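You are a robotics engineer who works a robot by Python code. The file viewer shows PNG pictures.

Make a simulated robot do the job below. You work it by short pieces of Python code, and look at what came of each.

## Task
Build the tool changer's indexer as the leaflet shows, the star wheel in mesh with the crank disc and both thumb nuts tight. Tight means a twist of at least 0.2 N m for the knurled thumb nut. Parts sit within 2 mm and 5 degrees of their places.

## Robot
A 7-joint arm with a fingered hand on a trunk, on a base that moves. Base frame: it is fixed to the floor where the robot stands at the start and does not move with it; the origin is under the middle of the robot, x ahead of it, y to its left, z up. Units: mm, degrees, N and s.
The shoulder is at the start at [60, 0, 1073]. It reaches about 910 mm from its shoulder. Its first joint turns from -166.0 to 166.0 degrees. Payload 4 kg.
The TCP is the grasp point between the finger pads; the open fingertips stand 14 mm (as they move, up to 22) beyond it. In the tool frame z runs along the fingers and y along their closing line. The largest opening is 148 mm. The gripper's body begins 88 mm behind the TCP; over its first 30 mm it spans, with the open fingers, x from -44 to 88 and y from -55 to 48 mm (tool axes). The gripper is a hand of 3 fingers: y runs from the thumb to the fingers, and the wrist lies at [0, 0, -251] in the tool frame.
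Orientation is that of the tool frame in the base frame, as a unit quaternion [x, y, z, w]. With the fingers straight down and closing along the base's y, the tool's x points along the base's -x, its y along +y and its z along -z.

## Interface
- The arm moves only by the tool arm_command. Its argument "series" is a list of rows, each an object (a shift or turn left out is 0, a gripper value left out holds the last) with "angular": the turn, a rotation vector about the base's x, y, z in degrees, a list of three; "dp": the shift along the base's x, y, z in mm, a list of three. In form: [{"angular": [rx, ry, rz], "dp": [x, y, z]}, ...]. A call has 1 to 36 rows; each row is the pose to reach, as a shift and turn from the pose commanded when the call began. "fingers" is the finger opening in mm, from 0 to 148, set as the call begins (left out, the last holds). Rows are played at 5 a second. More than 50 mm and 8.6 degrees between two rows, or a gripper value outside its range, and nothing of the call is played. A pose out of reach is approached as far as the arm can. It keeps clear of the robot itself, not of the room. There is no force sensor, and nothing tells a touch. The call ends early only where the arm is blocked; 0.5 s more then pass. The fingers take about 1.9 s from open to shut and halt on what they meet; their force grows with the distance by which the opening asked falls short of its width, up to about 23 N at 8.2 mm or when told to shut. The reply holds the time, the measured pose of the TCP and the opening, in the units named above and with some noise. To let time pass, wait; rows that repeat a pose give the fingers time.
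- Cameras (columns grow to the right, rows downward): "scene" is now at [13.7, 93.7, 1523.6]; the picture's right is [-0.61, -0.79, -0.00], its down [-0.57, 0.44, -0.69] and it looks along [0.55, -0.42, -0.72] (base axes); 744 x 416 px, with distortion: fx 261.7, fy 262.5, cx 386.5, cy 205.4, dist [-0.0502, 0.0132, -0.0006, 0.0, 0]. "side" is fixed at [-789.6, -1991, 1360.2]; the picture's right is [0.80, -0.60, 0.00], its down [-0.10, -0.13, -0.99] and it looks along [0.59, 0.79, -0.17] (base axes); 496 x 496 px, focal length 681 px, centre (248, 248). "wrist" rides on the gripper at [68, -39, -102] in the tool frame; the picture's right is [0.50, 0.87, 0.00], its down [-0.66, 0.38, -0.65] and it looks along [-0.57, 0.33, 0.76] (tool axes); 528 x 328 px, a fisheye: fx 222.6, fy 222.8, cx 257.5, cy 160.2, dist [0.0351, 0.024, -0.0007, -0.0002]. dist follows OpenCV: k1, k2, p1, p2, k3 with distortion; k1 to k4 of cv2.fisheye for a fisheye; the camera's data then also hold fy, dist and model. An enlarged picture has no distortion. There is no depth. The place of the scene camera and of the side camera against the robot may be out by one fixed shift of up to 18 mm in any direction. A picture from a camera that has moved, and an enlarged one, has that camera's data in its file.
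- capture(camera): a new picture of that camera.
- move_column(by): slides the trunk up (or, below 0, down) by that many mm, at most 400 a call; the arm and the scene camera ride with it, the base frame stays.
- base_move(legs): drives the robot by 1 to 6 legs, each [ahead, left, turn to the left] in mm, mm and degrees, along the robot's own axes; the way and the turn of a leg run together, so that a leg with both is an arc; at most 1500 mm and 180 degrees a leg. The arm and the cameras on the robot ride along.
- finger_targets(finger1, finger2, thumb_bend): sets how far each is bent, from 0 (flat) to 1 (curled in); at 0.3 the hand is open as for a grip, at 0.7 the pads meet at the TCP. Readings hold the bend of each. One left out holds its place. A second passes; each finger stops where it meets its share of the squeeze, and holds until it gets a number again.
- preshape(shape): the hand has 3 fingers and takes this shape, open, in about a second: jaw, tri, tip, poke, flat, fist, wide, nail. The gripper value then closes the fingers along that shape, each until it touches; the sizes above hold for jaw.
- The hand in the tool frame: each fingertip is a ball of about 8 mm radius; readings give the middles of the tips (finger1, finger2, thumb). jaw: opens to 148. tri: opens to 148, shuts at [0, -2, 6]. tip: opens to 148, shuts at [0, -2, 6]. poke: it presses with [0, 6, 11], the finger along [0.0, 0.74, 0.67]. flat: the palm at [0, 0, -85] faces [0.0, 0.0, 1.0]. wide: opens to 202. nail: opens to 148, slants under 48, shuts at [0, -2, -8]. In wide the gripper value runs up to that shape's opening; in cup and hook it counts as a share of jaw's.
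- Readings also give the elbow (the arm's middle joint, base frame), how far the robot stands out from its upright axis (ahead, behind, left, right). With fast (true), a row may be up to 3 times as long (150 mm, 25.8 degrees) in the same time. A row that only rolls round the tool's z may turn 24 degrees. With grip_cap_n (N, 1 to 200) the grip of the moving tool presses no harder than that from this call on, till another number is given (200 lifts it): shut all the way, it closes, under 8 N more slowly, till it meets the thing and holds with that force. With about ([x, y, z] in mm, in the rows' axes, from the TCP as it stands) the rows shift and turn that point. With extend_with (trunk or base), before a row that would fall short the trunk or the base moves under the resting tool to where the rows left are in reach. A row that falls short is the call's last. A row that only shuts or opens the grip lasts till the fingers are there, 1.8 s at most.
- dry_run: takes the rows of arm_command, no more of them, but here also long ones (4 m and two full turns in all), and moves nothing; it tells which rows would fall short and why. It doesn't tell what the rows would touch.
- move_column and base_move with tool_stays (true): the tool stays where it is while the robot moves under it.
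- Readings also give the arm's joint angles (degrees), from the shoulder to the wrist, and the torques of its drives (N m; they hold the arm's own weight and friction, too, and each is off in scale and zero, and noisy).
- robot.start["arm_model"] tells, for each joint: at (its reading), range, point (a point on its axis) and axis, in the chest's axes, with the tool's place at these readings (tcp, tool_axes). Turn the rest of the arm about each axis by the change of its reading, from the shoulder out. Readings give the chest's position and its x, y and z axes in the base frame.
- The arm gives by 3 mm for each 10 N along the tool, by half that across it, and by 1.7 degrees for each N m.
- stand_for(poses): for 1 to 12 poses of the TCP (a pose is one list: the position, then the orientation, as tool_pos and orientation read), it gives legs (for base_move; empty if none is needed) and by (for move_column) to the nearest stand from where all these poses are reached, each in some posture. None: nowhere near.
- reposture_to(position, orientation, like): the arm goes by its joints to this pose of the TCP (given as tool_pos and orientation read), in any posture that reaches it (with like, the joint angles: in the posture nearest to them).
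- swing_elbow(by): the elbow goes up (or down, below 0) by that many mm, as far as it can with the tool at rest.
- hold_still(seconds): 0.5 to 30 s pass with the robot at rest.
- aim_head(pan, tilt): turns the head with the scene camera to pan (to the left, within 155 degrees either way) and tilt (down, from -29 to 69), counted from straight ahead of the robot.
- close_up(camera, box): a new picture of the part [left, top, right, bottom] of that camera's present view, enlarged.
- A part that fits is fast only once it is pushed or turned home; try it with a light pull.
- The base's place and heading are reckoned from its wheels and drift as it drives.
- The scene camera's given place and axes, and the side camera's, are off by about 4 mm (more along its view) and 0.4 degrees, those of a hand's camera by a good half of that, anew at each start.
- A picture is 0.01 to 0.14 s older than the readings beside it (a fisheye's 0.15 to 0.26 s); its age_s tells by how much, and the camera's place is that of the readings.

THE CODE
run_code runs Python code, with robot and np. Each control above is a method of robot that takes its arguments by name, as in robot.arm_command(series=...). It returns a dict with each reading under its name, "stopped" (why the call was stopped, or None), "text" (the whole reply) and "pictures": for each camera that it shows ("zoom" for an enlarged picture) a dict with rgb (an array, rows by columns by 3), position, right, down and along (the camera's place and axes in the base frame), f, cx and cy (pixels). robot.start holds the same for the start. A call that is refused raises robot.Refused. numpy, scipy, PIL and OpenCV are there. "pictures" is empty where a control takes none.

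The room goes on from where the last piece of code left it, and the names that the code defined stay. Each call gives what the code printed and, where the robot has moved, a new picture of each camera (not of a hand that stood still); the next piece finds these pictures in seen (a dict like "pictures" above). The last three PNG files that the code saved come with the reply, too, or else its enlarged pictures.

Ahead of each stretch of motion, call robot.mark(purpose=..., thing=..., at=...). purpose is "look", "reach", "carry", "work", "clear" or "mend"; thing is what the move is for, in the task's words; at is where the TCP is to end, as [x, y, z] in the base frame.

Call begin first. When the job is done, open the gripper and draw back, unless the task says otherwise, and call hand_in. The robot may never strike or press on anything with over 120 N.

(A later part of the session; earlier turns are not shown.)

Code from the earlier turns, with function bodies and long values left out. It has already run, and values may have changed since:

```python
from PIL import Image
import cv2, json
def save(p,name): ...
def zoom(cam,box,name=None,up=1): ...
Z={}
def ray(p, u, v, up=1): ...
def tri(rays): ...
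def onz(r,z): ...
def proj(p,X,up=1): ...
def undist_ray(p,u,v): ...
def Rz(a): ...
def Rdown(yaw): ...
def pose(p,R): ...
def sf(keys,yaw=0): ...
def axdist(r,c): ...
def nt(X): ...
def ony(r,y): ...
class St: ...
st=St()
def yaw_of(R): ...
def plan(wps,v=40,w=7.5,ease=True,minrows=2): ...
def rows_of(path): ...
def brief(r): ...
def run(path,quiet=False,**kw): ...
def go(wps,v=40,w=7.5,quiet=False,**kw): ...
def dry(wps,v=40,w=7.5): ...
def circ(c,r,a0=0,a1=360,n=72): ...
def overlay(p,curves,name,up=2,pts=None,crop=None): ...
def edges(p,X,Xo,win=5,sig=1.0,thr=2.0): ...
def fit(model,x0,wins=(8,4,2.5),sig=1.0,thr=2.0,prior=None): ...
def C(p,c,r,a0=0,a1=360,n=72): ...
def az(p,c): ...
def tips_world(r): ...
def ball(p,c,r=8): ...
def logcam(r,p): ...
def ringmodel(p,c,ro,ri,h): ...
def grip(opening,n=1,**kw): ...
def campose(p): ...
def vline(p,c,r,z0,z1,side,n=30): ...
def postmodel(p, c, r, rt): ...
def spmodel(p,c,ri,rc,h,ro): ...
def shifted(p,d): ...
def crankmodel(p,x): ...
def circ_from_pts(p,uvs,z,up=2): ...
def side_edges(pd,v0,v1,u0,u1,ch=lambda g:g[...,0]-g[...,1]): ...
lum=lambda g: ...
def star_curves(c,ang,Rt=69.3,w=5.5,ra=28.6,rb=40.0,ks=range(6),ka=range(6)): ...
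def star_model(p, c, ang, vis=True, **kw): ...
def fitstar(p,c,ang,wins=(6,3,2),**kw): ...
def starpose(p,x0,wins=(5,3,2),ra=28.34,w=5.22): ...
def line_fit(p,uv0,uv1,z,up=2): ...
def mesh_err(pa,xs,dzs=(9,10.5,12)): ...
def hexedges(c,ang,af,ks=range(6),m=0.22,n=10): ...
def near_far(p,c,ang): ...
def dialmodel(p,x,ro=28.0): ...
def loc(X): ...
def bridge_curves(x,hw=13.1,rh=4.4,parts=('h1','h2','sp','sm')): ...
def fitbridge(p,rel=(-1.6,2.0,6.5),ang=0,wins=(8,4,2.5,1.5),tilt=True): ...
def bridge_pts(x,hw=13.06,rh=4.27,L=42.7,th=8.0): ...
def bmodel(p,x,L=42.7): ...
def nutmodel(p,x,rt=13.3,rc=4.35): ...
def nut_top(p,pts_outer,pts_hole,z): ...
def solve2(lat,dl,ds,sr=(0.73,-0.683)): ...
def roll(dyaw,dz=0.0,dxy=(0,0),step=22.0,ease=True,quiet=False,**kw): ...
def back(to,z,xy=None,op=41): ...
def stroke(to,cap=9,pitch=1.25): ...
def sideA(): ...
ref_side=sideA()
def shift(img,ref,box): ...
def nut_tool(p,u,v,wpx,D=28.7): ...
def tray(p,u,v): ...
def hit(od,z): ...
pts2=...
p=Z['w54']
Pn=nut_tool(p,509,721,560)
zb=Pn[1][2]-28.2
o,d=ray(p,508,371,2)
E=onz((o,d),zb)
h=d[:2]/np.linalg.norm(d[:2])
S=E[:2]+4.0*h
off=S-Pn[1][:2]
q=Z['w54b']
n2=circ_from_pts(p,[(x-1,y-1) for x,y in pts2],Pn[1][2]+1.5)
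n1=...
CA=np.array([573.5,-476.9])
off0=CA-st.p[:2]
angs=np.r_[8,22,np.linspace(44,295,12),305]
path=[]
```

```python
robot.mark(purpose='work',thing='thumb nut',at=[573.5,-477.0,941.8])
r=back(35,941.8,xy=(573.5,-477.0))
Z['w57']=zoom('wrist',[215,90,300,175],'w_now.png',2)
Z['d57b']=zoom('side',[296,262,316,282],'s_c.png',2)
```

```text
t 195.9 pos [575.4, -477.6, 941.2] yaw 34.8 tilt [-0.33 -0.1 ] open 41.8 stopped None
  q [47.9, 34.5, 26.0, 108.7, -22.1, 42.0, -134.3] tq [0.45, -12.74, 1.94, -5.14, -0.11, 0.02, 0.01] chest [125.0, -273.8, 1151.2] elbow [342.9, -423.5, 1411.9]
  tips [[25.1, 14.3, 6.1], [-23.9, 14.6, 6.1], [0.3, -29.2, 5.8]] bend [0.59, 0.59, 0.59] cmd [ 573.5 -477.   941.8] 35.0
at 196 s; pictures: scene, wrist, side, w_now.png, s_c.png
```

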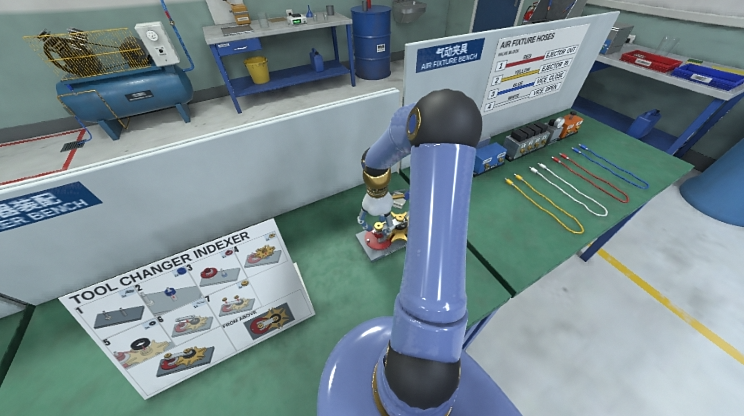

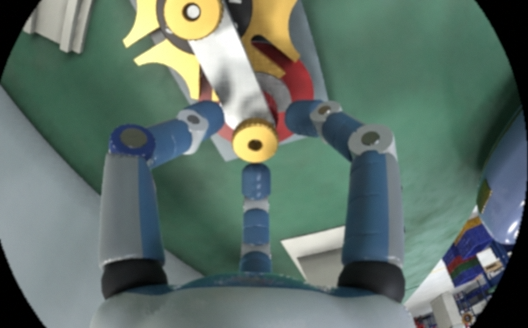

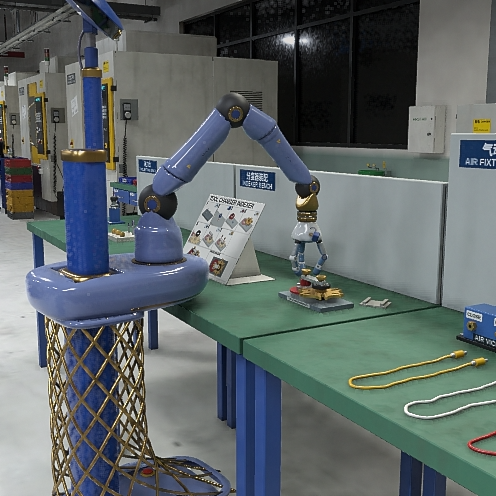

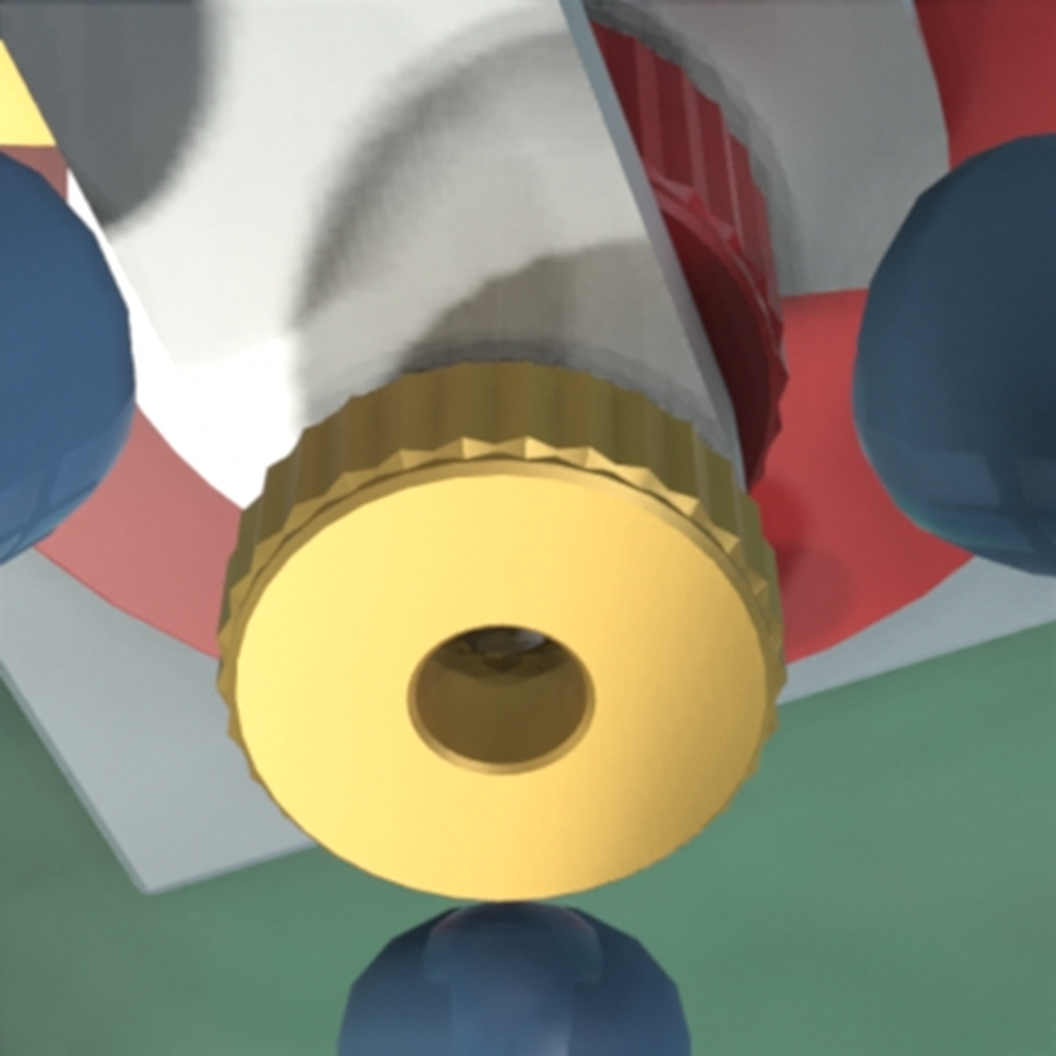

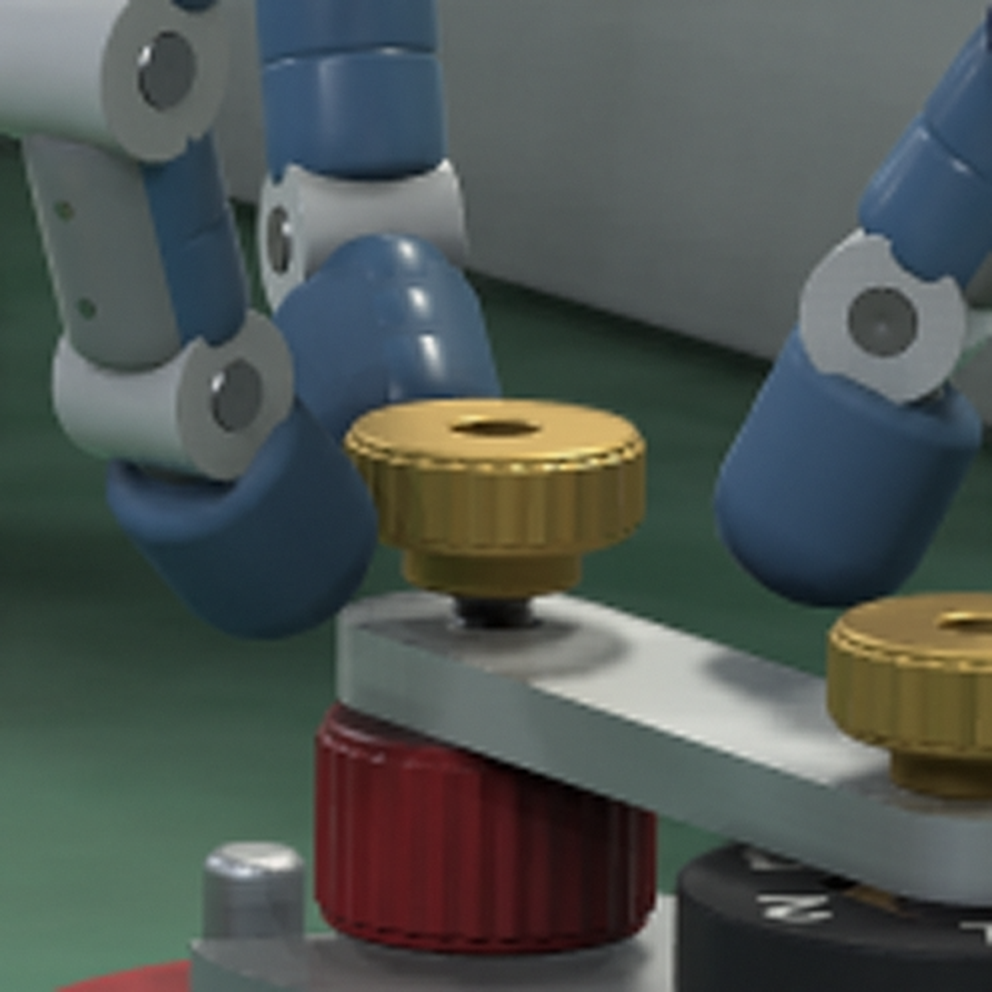

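```python
robot.mark(purpose='work',thing='thumb nut',at=[573.5,-477.0,939.3])
def ok(r): return (not r['stopped']) and abs(r['joint torques'][6])<0.14 and max(r['bend'])<0.675
ims=[]
for zb_ in (941.0,940.2,939.3):
    r=stroke(-290)
    if not ok(r): print('check'); break
    r=back(40,zb_)
    ims.append(zoom('side',[296,262,316,282])['rgb'])
Image.fromarray(np.hstack(ims)).save('s_all.png')
Z['w58']=zoom('wrist',[215,90,300,175],'w_now.png',2)
Z['d58b']=zoom('side',[299,263,327,291],'s_c.png',2)
```

```text
closed 197.4 22.3
t 201.0 pos [576.5, -478.3, 940.1] yaw 69.6 tilt [ 0.22 -0.12] open 22.1 stopped None
  q [-11.1, 43.3, -50.7, 109.1, 44.3, 49.3, 137.4] tq [0.13, -12.53, -3.11, -3.44, -0.18, 0.57, 0.01] chest [125.2, -273.8, 1151.2] elbow [432.9, -255.0, 1379.5]
  tips [[16.4, 9.7, 5.2], [-17.6, 8.5, 4.7], [-0.2, -16.8, 5.2]] bend [0.65, 0.64, 0.65] cmd [ 573.5  -477.    940.67] -290.0
t 205.8 pos [576.4, -478.1, 940.4] yaw 40.2 tilt [-0.43 -0.16] open 41.5 stopped None
  q [49.9, 35.0, 28.7, 108.9, -24.6, 42.4, -137.5] tq [0.34, -12.78, 1.84, -4.89, 0.0, -0.02, 0.05] chest [125.1, -273.7, 1151.2] elbow [337.7, -433.4, 1409.4]
  tips [[24.0, 14.1, 5.9], [-23.6, 14.2, 6.3], [-0.2, -28.8, 5.7]] bend [0.59, 0.59, 0.59] cmd [ 573.5 -477.   941. ] 40.0
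closed 207.1 23.2
t 210.7 pos [575.8, -478.5, 940.3] yaw 69.6 tilt [-0.06 -0.32] open 21.6 stopped None
  q [-11.3, 43.5, -51.0, 109.2, 44.6, 49.4, 137.1] tq [0.12, -12.11, -2.98, -3.41, -0.28, 0.56, 0.07] chest [125.3, -273.8, 1151.5] elbow [432.6, -254.9, 1384.0]
  tips [[15.6, 8.9, 5.2], [-16.0, 10.3, 5.3], [-0.1, -17.8, 5.9]] bend [0.65, 0.64, 0.65] cmd [ 573.5  -477.    939.85] -290.0
t 215.5 pos [575.1, -477.8, 940.6] yaw 40.2 tilt [-0.31 -0.48] open 41.6 stopped None
  q [49.7, 35.1, 28.5, 109.0, -24.7, 42.1, -137.3] tq [0.26, -12.92, 1.91, -5.0, 0.02, -0.01, 0.08] chest [125.1, -273.7, 1151.4] elbow [339.2, -431.0, 1409.3]
  tips [[24.1, 14.0, 6.4], [-24.1, 14.1, 6.1], [-0.2, -27.7, 6.3]] bend [0.59, 0.59, 0.59] cmd [ 573.5 -477.   940.2] 40.0
closed 216.8 22.4
t 220.5 pos [574.4, -478.4, 939.1] yaw 69.8 tilt [ 0.1  -0.35] open 22.5 stopped None
  q [-11.6, 43.9, -51.3, 109.2, 45.1, 49.4, 136.7] tq [-0.65, -12.61, -3.71, -4.76, 0.07, 0.16, 0.04] chest [125.0, -273.8, 1151.5] elbow [434.0, -251.2, 1379.6]
  tips [[14.5, 9.4, 4.3], [-16.8, 10.1, 6.0], [0.1, -18.4, 6.4]] bend [0.65, 0.64, 0.64] cmd [ 573.5  -477.    939.05] -290.0
t 225.5 pos [574.9, -477.9, 938.8] yaw 40.1 tilt [-0.11 -0.04] open 39.9 stopped None
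  q [49.8, 35.2, 28.4, 108.9, -24.3, 42.1, -137.6] tq [0.33, -12.48, 1.79, -4.9, -0.05, -0.02, 0.05] chest [125.2, -273.7, 1151.5] elbow [338.2, -430.3, 1407.2]
  tips [[24.5, 13.6, 6.2], [-24.6, 14.5, 5.6], [-0.4, -27.8, 6.6]] bend [0.59, 0.59, 0.6] cmd [ 573.5 -477.   939.3] 40.0
at 225 s; pictures: scene, wrist, side, s_all.png, w_now.png, s_c.png
```

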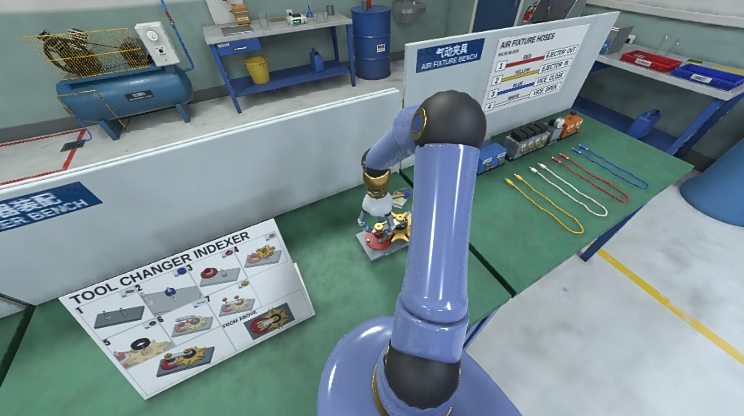

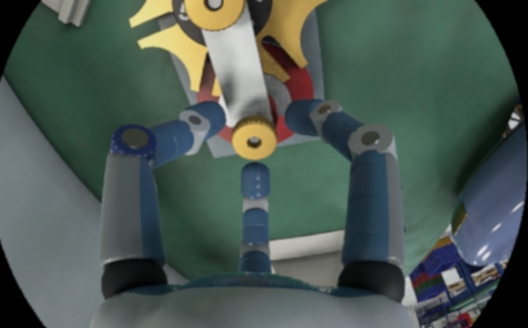

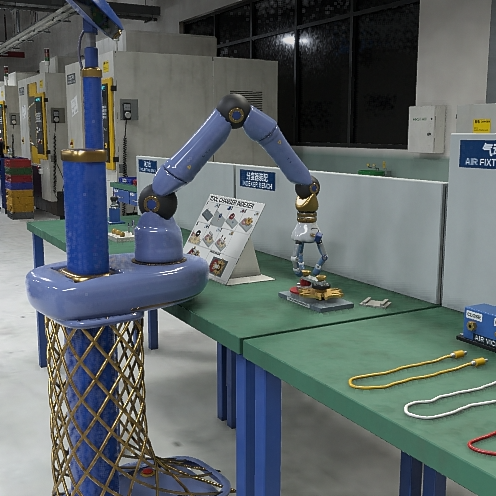

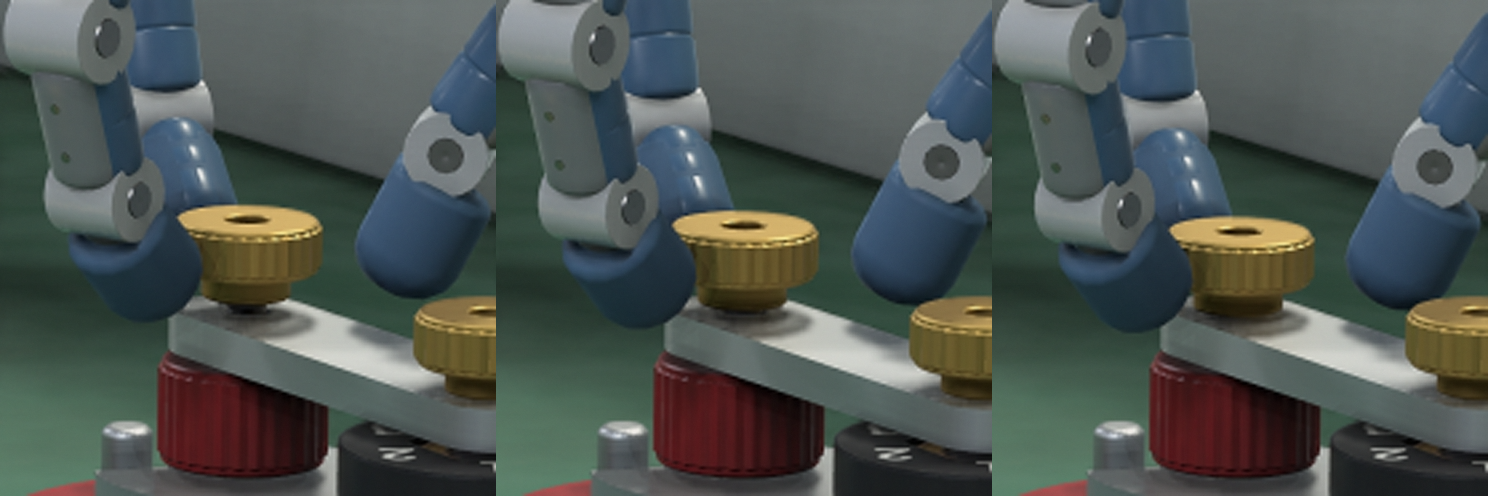

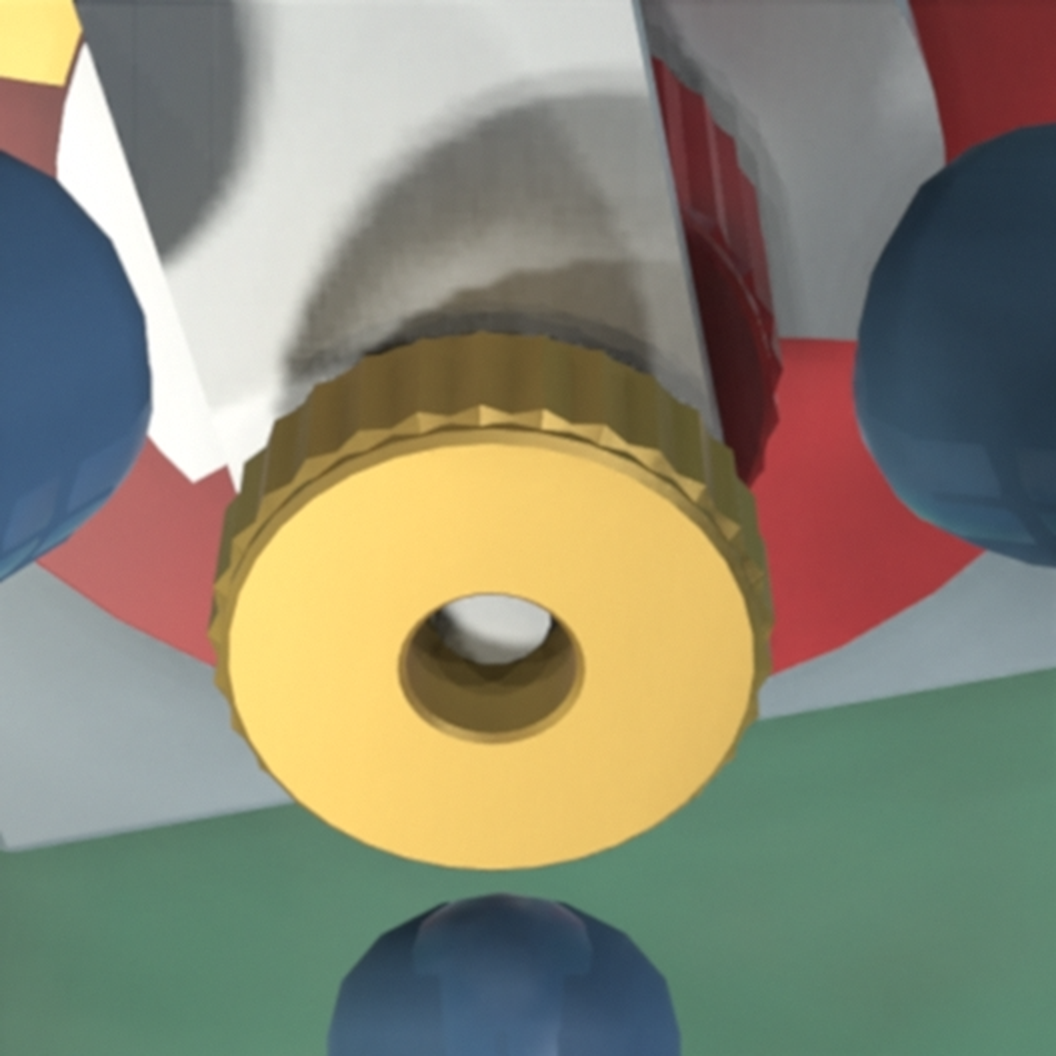

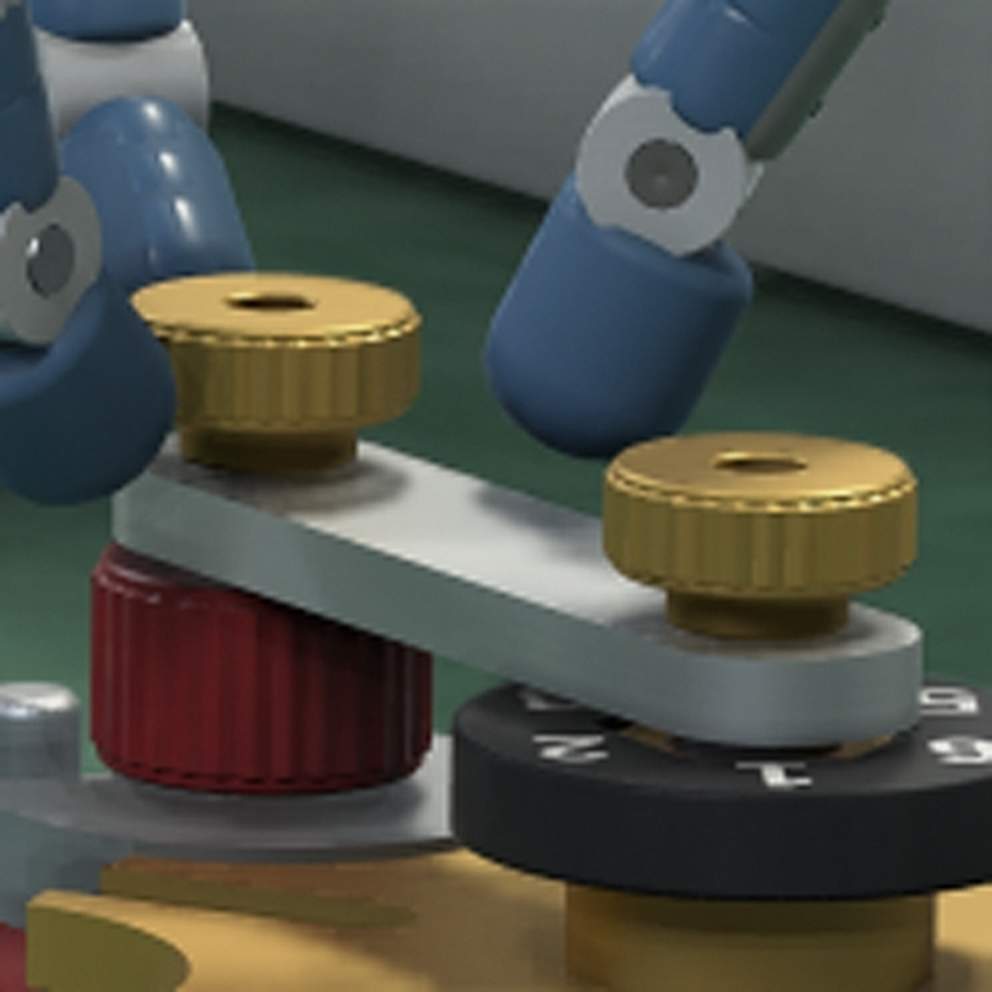

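```python
robot.mark(purpose='work',thing='thumb nut',at=[573.7,-477.1,938.0])
r=grip(0,1,grip_cap_n=14,quiet=True)
r=roll(-145,-0.9,(0.2,-0.1),step=23.5)
def rep(r):
    sh=shift(sideA(),ref_side,(330,370,470,460))
    print(st.yaw,'tq',r['joint torques'],'open',r['opening'],'plate',int(sh[0]),int(sh[1]),r['clock'],r['fingertips'],r['bend']); return sh
rep(r)
n=0
while r['joint torques'][6]<0.13 and st.yaw>-260 and max(r['bend'])<0.675:
    r=roll(-24,-0.1 if st.p[2]>938.05 else 0,step=12,ease=False,quiet=True); sh=rep(r)
    if abs(sh[0])>3: break
Z['w59']=zoom('wrist',[215,90,300,175],'w_now.png',2)
Z['d59b']=zoom('side',[296,262,316,282],'s_c.png',2)
```

```text
t 228.9 pos [575.2, -477.6, 938.4] yaw -105.2 tilt [0. 0.] open 21.9 stopped None
  q [21.8, 32.3, -6.9, 109.1, 5.9, 39.0, -17.1] tq [0.56, -13.08, -0.64, -4.97, -0.32, 0.1, 0.01] chest [125.1, -273.6, 1151.5] elbow [377.4, -356.1, 1416.8]
  tips [[14.8, 8.6, 5.3], [-16.0, 9.1, 5.6], [-0.4, -17.8, 6.2]] bend [0.65, 0.64, 0.64] cmd [ 573.7 -477.1  938.4] -105.0
-105.0 tq [0.56, -13.08, -0.64, -4.97, -0.32, 0.1, 0.01] open 21.9 plate 0 0 228.9 [[14.8, 8.6, 5.3], [-16.0, 9.1, 5.6], [-0.4, -17.8, 6.2]] [0.65, 0.64, 0.64]
-129.0 tq [1.13, -12.65, -2.06, -4.53, -0.52, 0.1, 0.06] open 21.9 plate 0 0 229.8 [[14.8, 8.6, 5.3], [-16.0, 9.1, 5.6], [-0.4, -17.8, 6.2]] [0.65, 0.64, 0.64]
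-153.0 tq [1.08, -12.49, -2.79, -4.8, -0.47, 0.17, 0.02] open 22.0 plate 0 0 230.6 [[14.8, 8.6, 5.3], [-14.9, 8.8, 5.8], [-0.4, -17.8, 6.2]] [0.65, 0.64, 0.64]
-177.0 tq [0.83, -12.53, -2.75, -3.82, -0.37, 0.28, 0.12] open 22.1 plate 0 0 231.5 [[14.8, 8.6, 5.3], [-15.7, 10.0, 5.4], [-0.4, -17.8, 6.2]] [0.65, 0.64, 0.64]
-201.0 tq [0.02, -12.74, -2.14, -4.65, 0.0, -0.04, 0.14] open 21.6 plate 0 0 232.3 [[16.4, 8.1, 5.4], [-15.1, 10.5, 5.8], [-0.4, -17.8, 6.2]] [0.65, 0.64, 0.64]
at 232 s; pictures: scene, wrist, side, w_now.png, s_c.png
```

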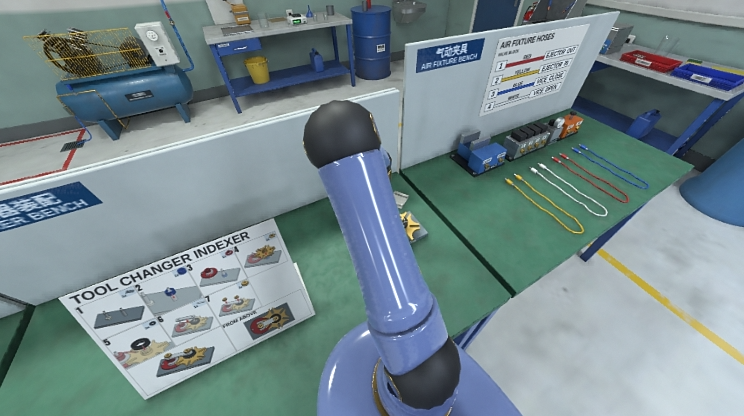

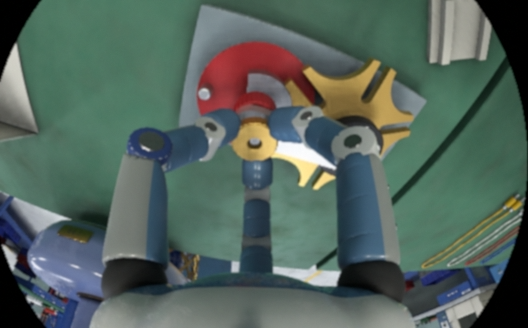

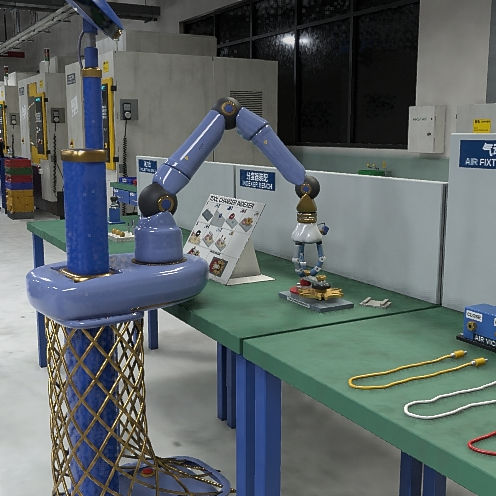

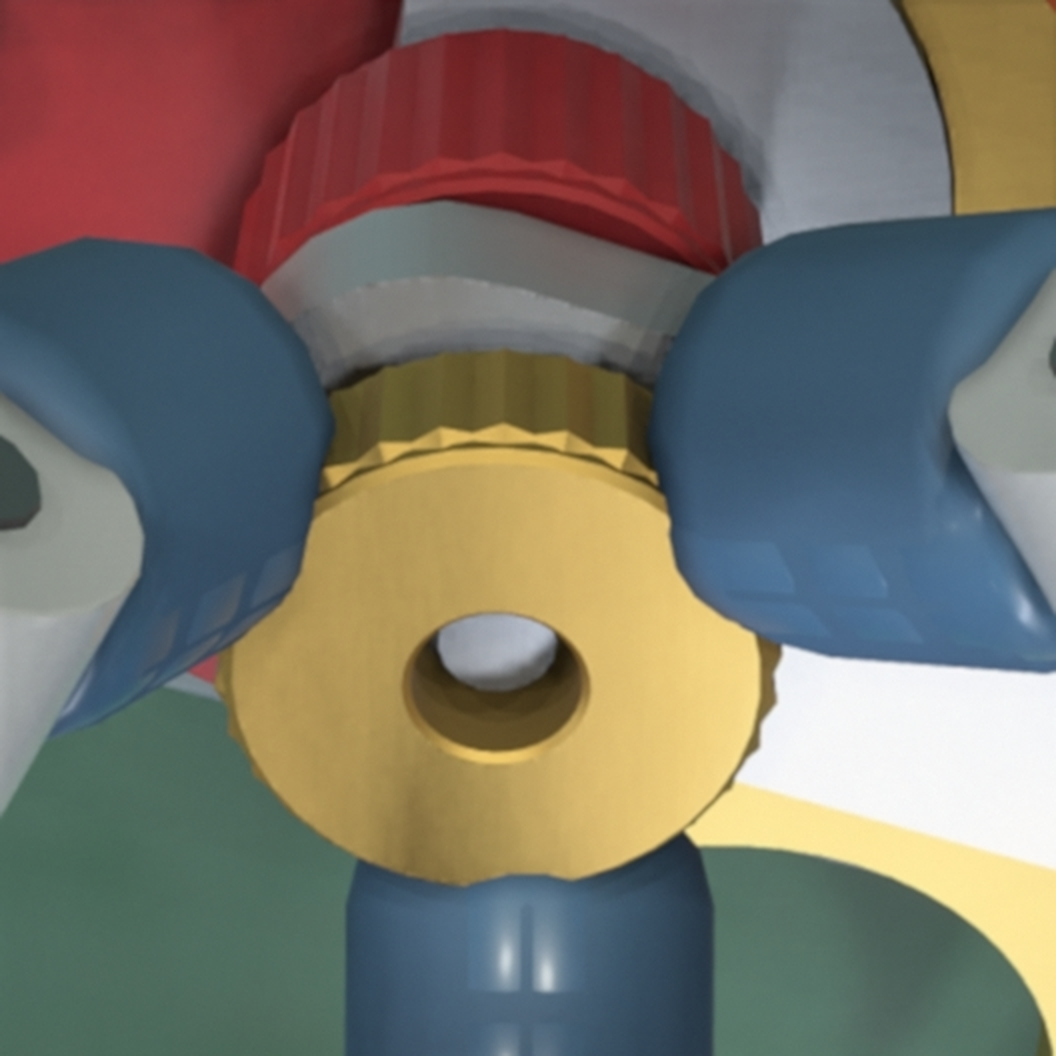

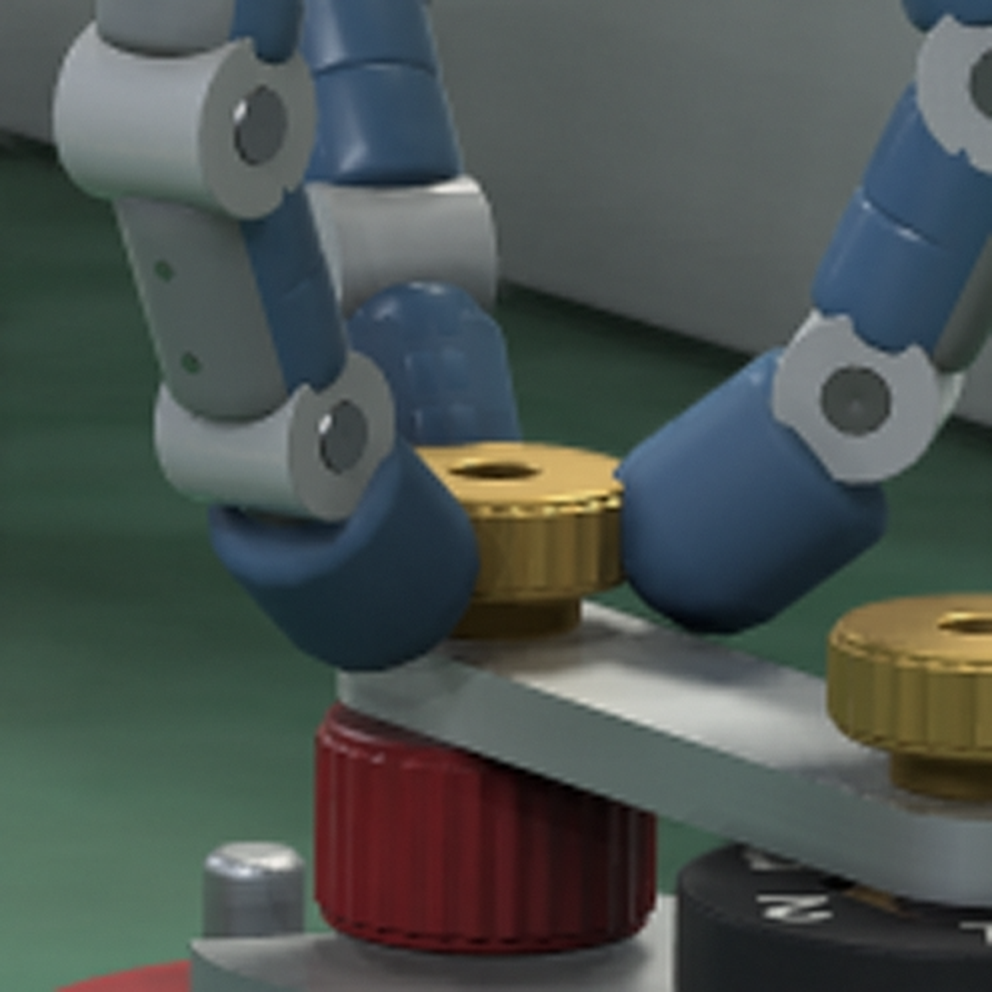

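```python
tl=[zoom('wrist',[215,90,300,175])['rgb']]
for k in range(6):
    r=roll(-10,-0.1 if k<2 else 0,step=12,ease=False,quiet=True); sh=rep(r)
    tl.append(zoom('wrist',[215,90,300,175])['rgb'])
    f1,f2,th=np.array(r['fingertips'])
    odd=(np.degrees(np.arctan2(f1[1],f1[0]))>40) or (np.degrees(np.arctan2(f2[1],f2[0]))%360>160) or min(f1[2],f2[2],th[2])<3.2
    if r['joint torques'][6]>0.305 or abs(sh[0])>3 or max(r['bend'])>0.675 or odd: break
t_=tl+[np.zeros_like(tl[0])]*(8-len(tl))
Image.fromarray(np.vstack([np.hstack(t_[:4]),np.hstack(t_[4:])])).save('tl2.png')
Z['d60b']=zoom('side',[296,262,316,282],'s_c.png',2)
```

```text
-211.0 tq [-0.16, -12.33, -2.08, -5.2, 0.26, 0.05, 0.23] open 21.6 plate 0 0 232.9 [[15.9, 6.6, 5.2], [-15.2, 10.6, 6.2], [-0.4, -17.8, 6.2]] [0.65, 0.64, 0.64]
-221.0 tq [1.17, -12.38, -3.67, -4.68, -0.2, -0.44, 0.26] open 21.6 plate 0 0 233.5 [[17.7, 6.4, 5.4], [-17.2, 6.5, 6.2], [-0.1, -17.2, 4.7]] [0.65, 0.65, 0.64]
-231.0 tq [1.68, -11.77, -4.59, -4.62, -0.33, -0.33, 0.32] open 21.5 plate 0 0 234.1 [[18.0, 5.6, 5.8], [-16.4, 7.0, 5.6], [-0.1, -17.2, 4.7]] [0.65, 0.65, 0.64]
at 234 s; pictures: scene, wrist, side, s_c.png
```

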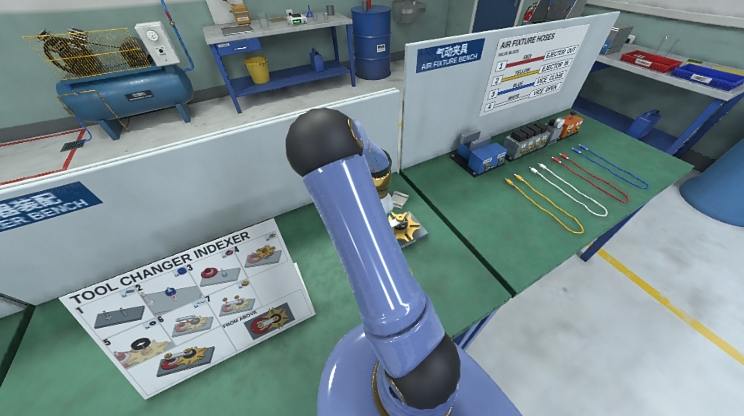

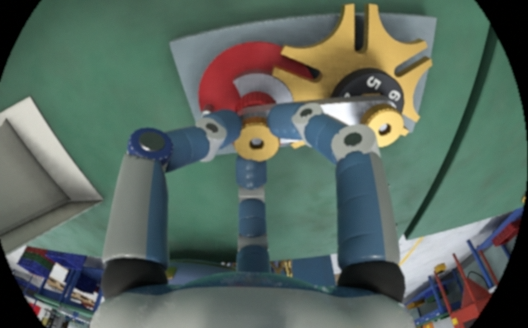

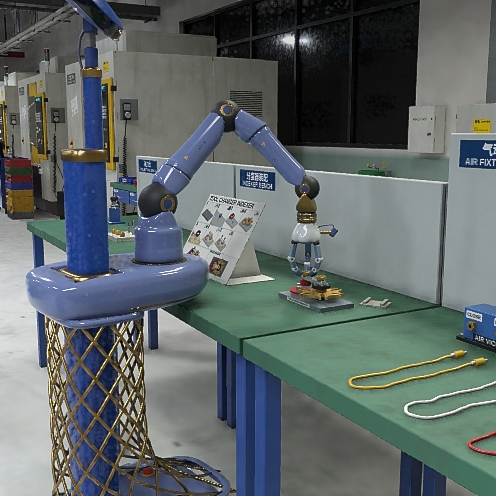

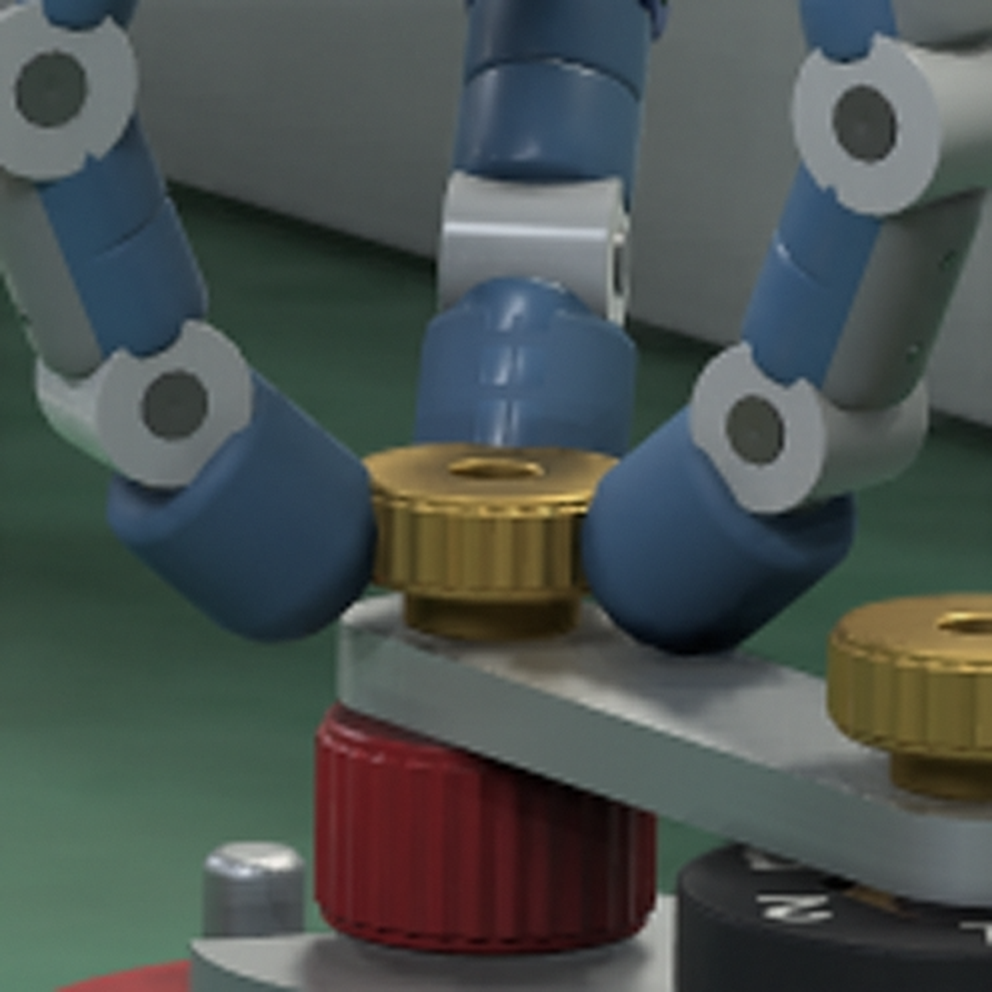

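```python
tl.append(zoom('wrist',[215,90,300,175])['rgb'])
cr=[cv2.resize(t[150:400,110:400],None,fx=1.8,fy=1.8,interpolation=cv2.INTER_CUBIC) for t in tl]
cr=cr+[np.zeros_like(cr[0])]*(6-len(cr))
Image.fromarray(np.vstack([np.hstack(cr[:3]),np.hstack(cr[3:])])).save('tl3.png')
s1=np.array(Image.open('s_1.png'))[390:580,370:640]; s2=np.array(Image.fromarray(Z['d50']['rgb']).resize((992,992),Image.LANCZOS))[390:580,370:640]
Image.fromarray(cv2.resize(np.vstack([s1,s2]),None,fx=2.6,fy=2.6,interpolation=cv2.INTER_CUBIC)).save('cmp.png')
```

```text
at 234 s; pictures: tl3.png, cmp.png
```

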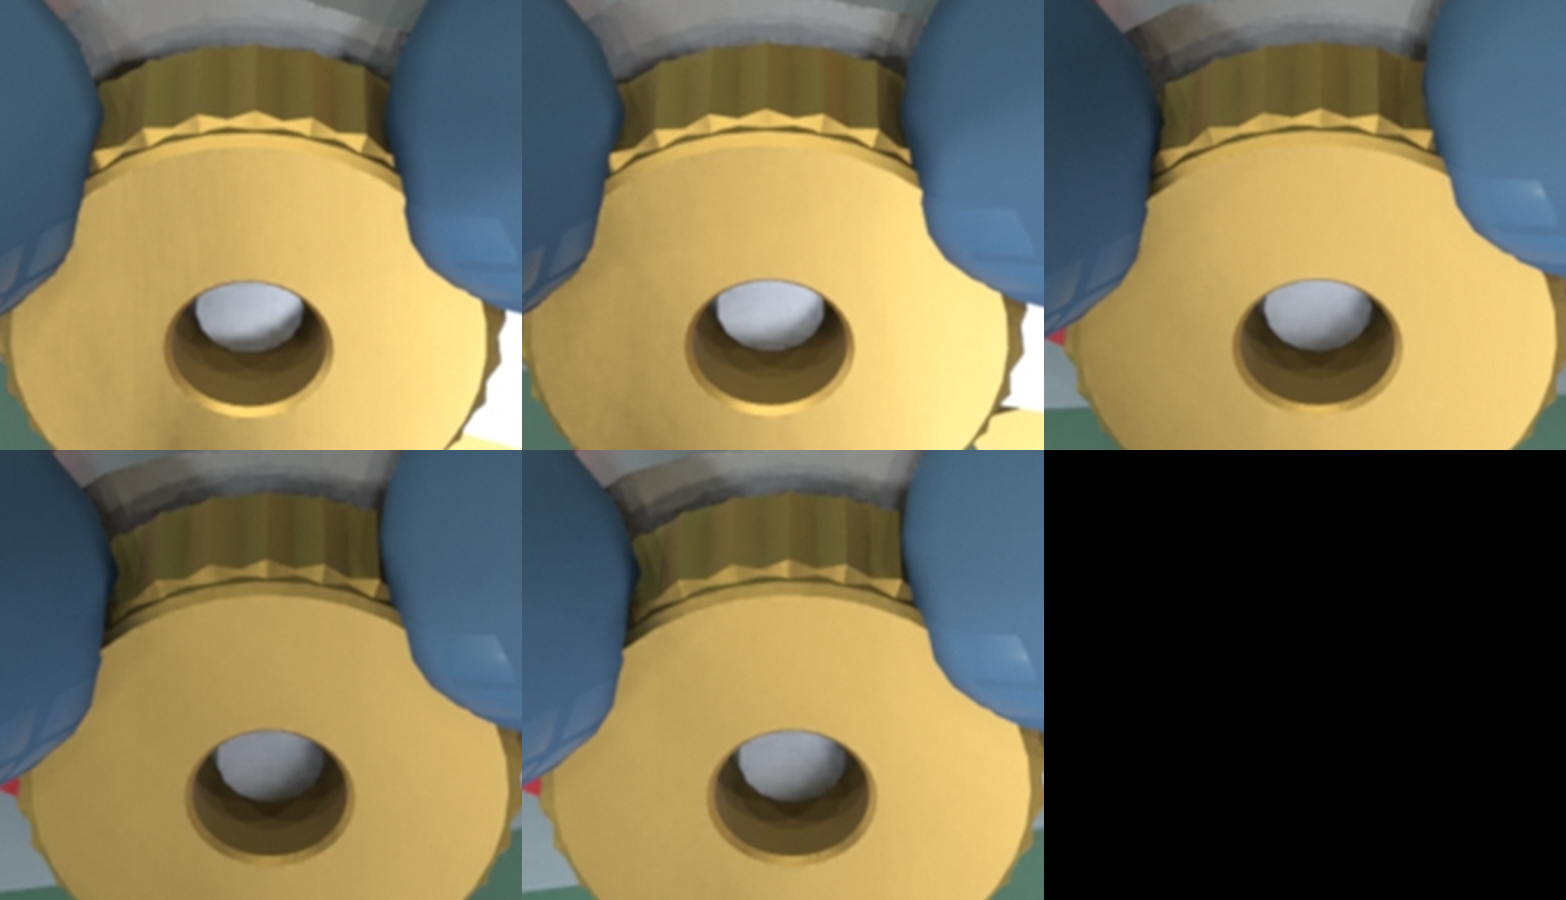

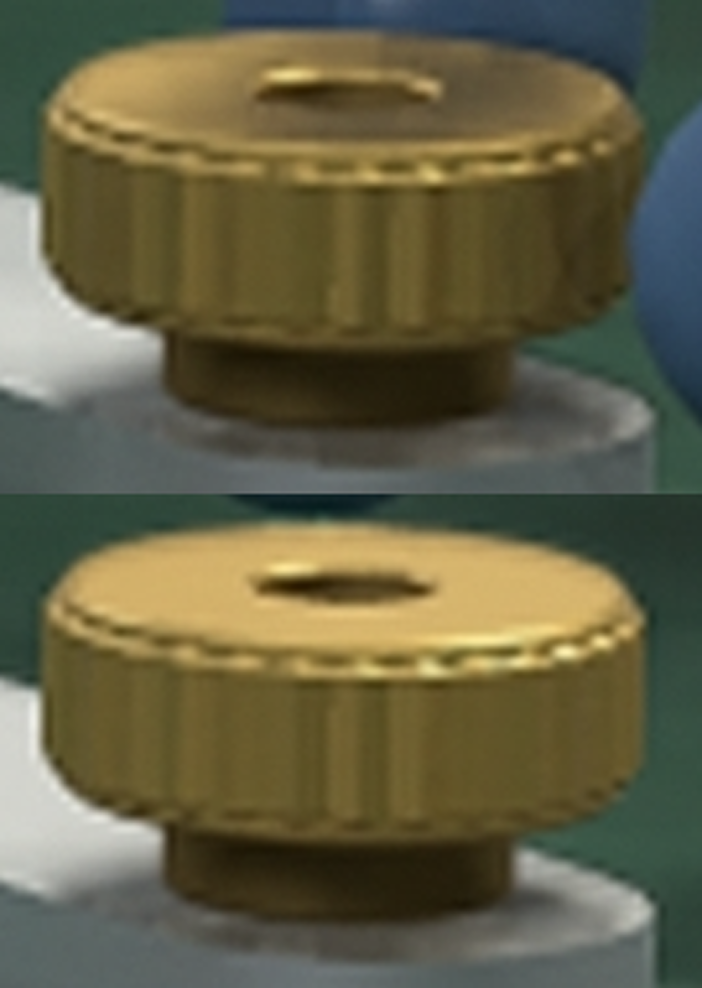

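```python
r=roll(-9,0.3,step=12,ease=False,quiet=True); sh=rep(r)
Z['w61']=zoom('wrist',[215,90,300,175],'w_now.png',2)
Z['d61b']=zoom('side',[296,262,316,282],'s_c.png',2)
```

```text
-240.0 tq [3.07, -11.88, -4.68, -4.26, -0.54, -0.27, 0.29] open 21.5 plate 0 0 234.7 [[18.2, 5.1, 5.3], [-15.5, 8.5, 6.4], [-0.1, -17.2, 4.7]] [0.65, 0.64, 0.64]
at 235 s; pictures: scene, wrist, side, w_now.png, s_c.png
```

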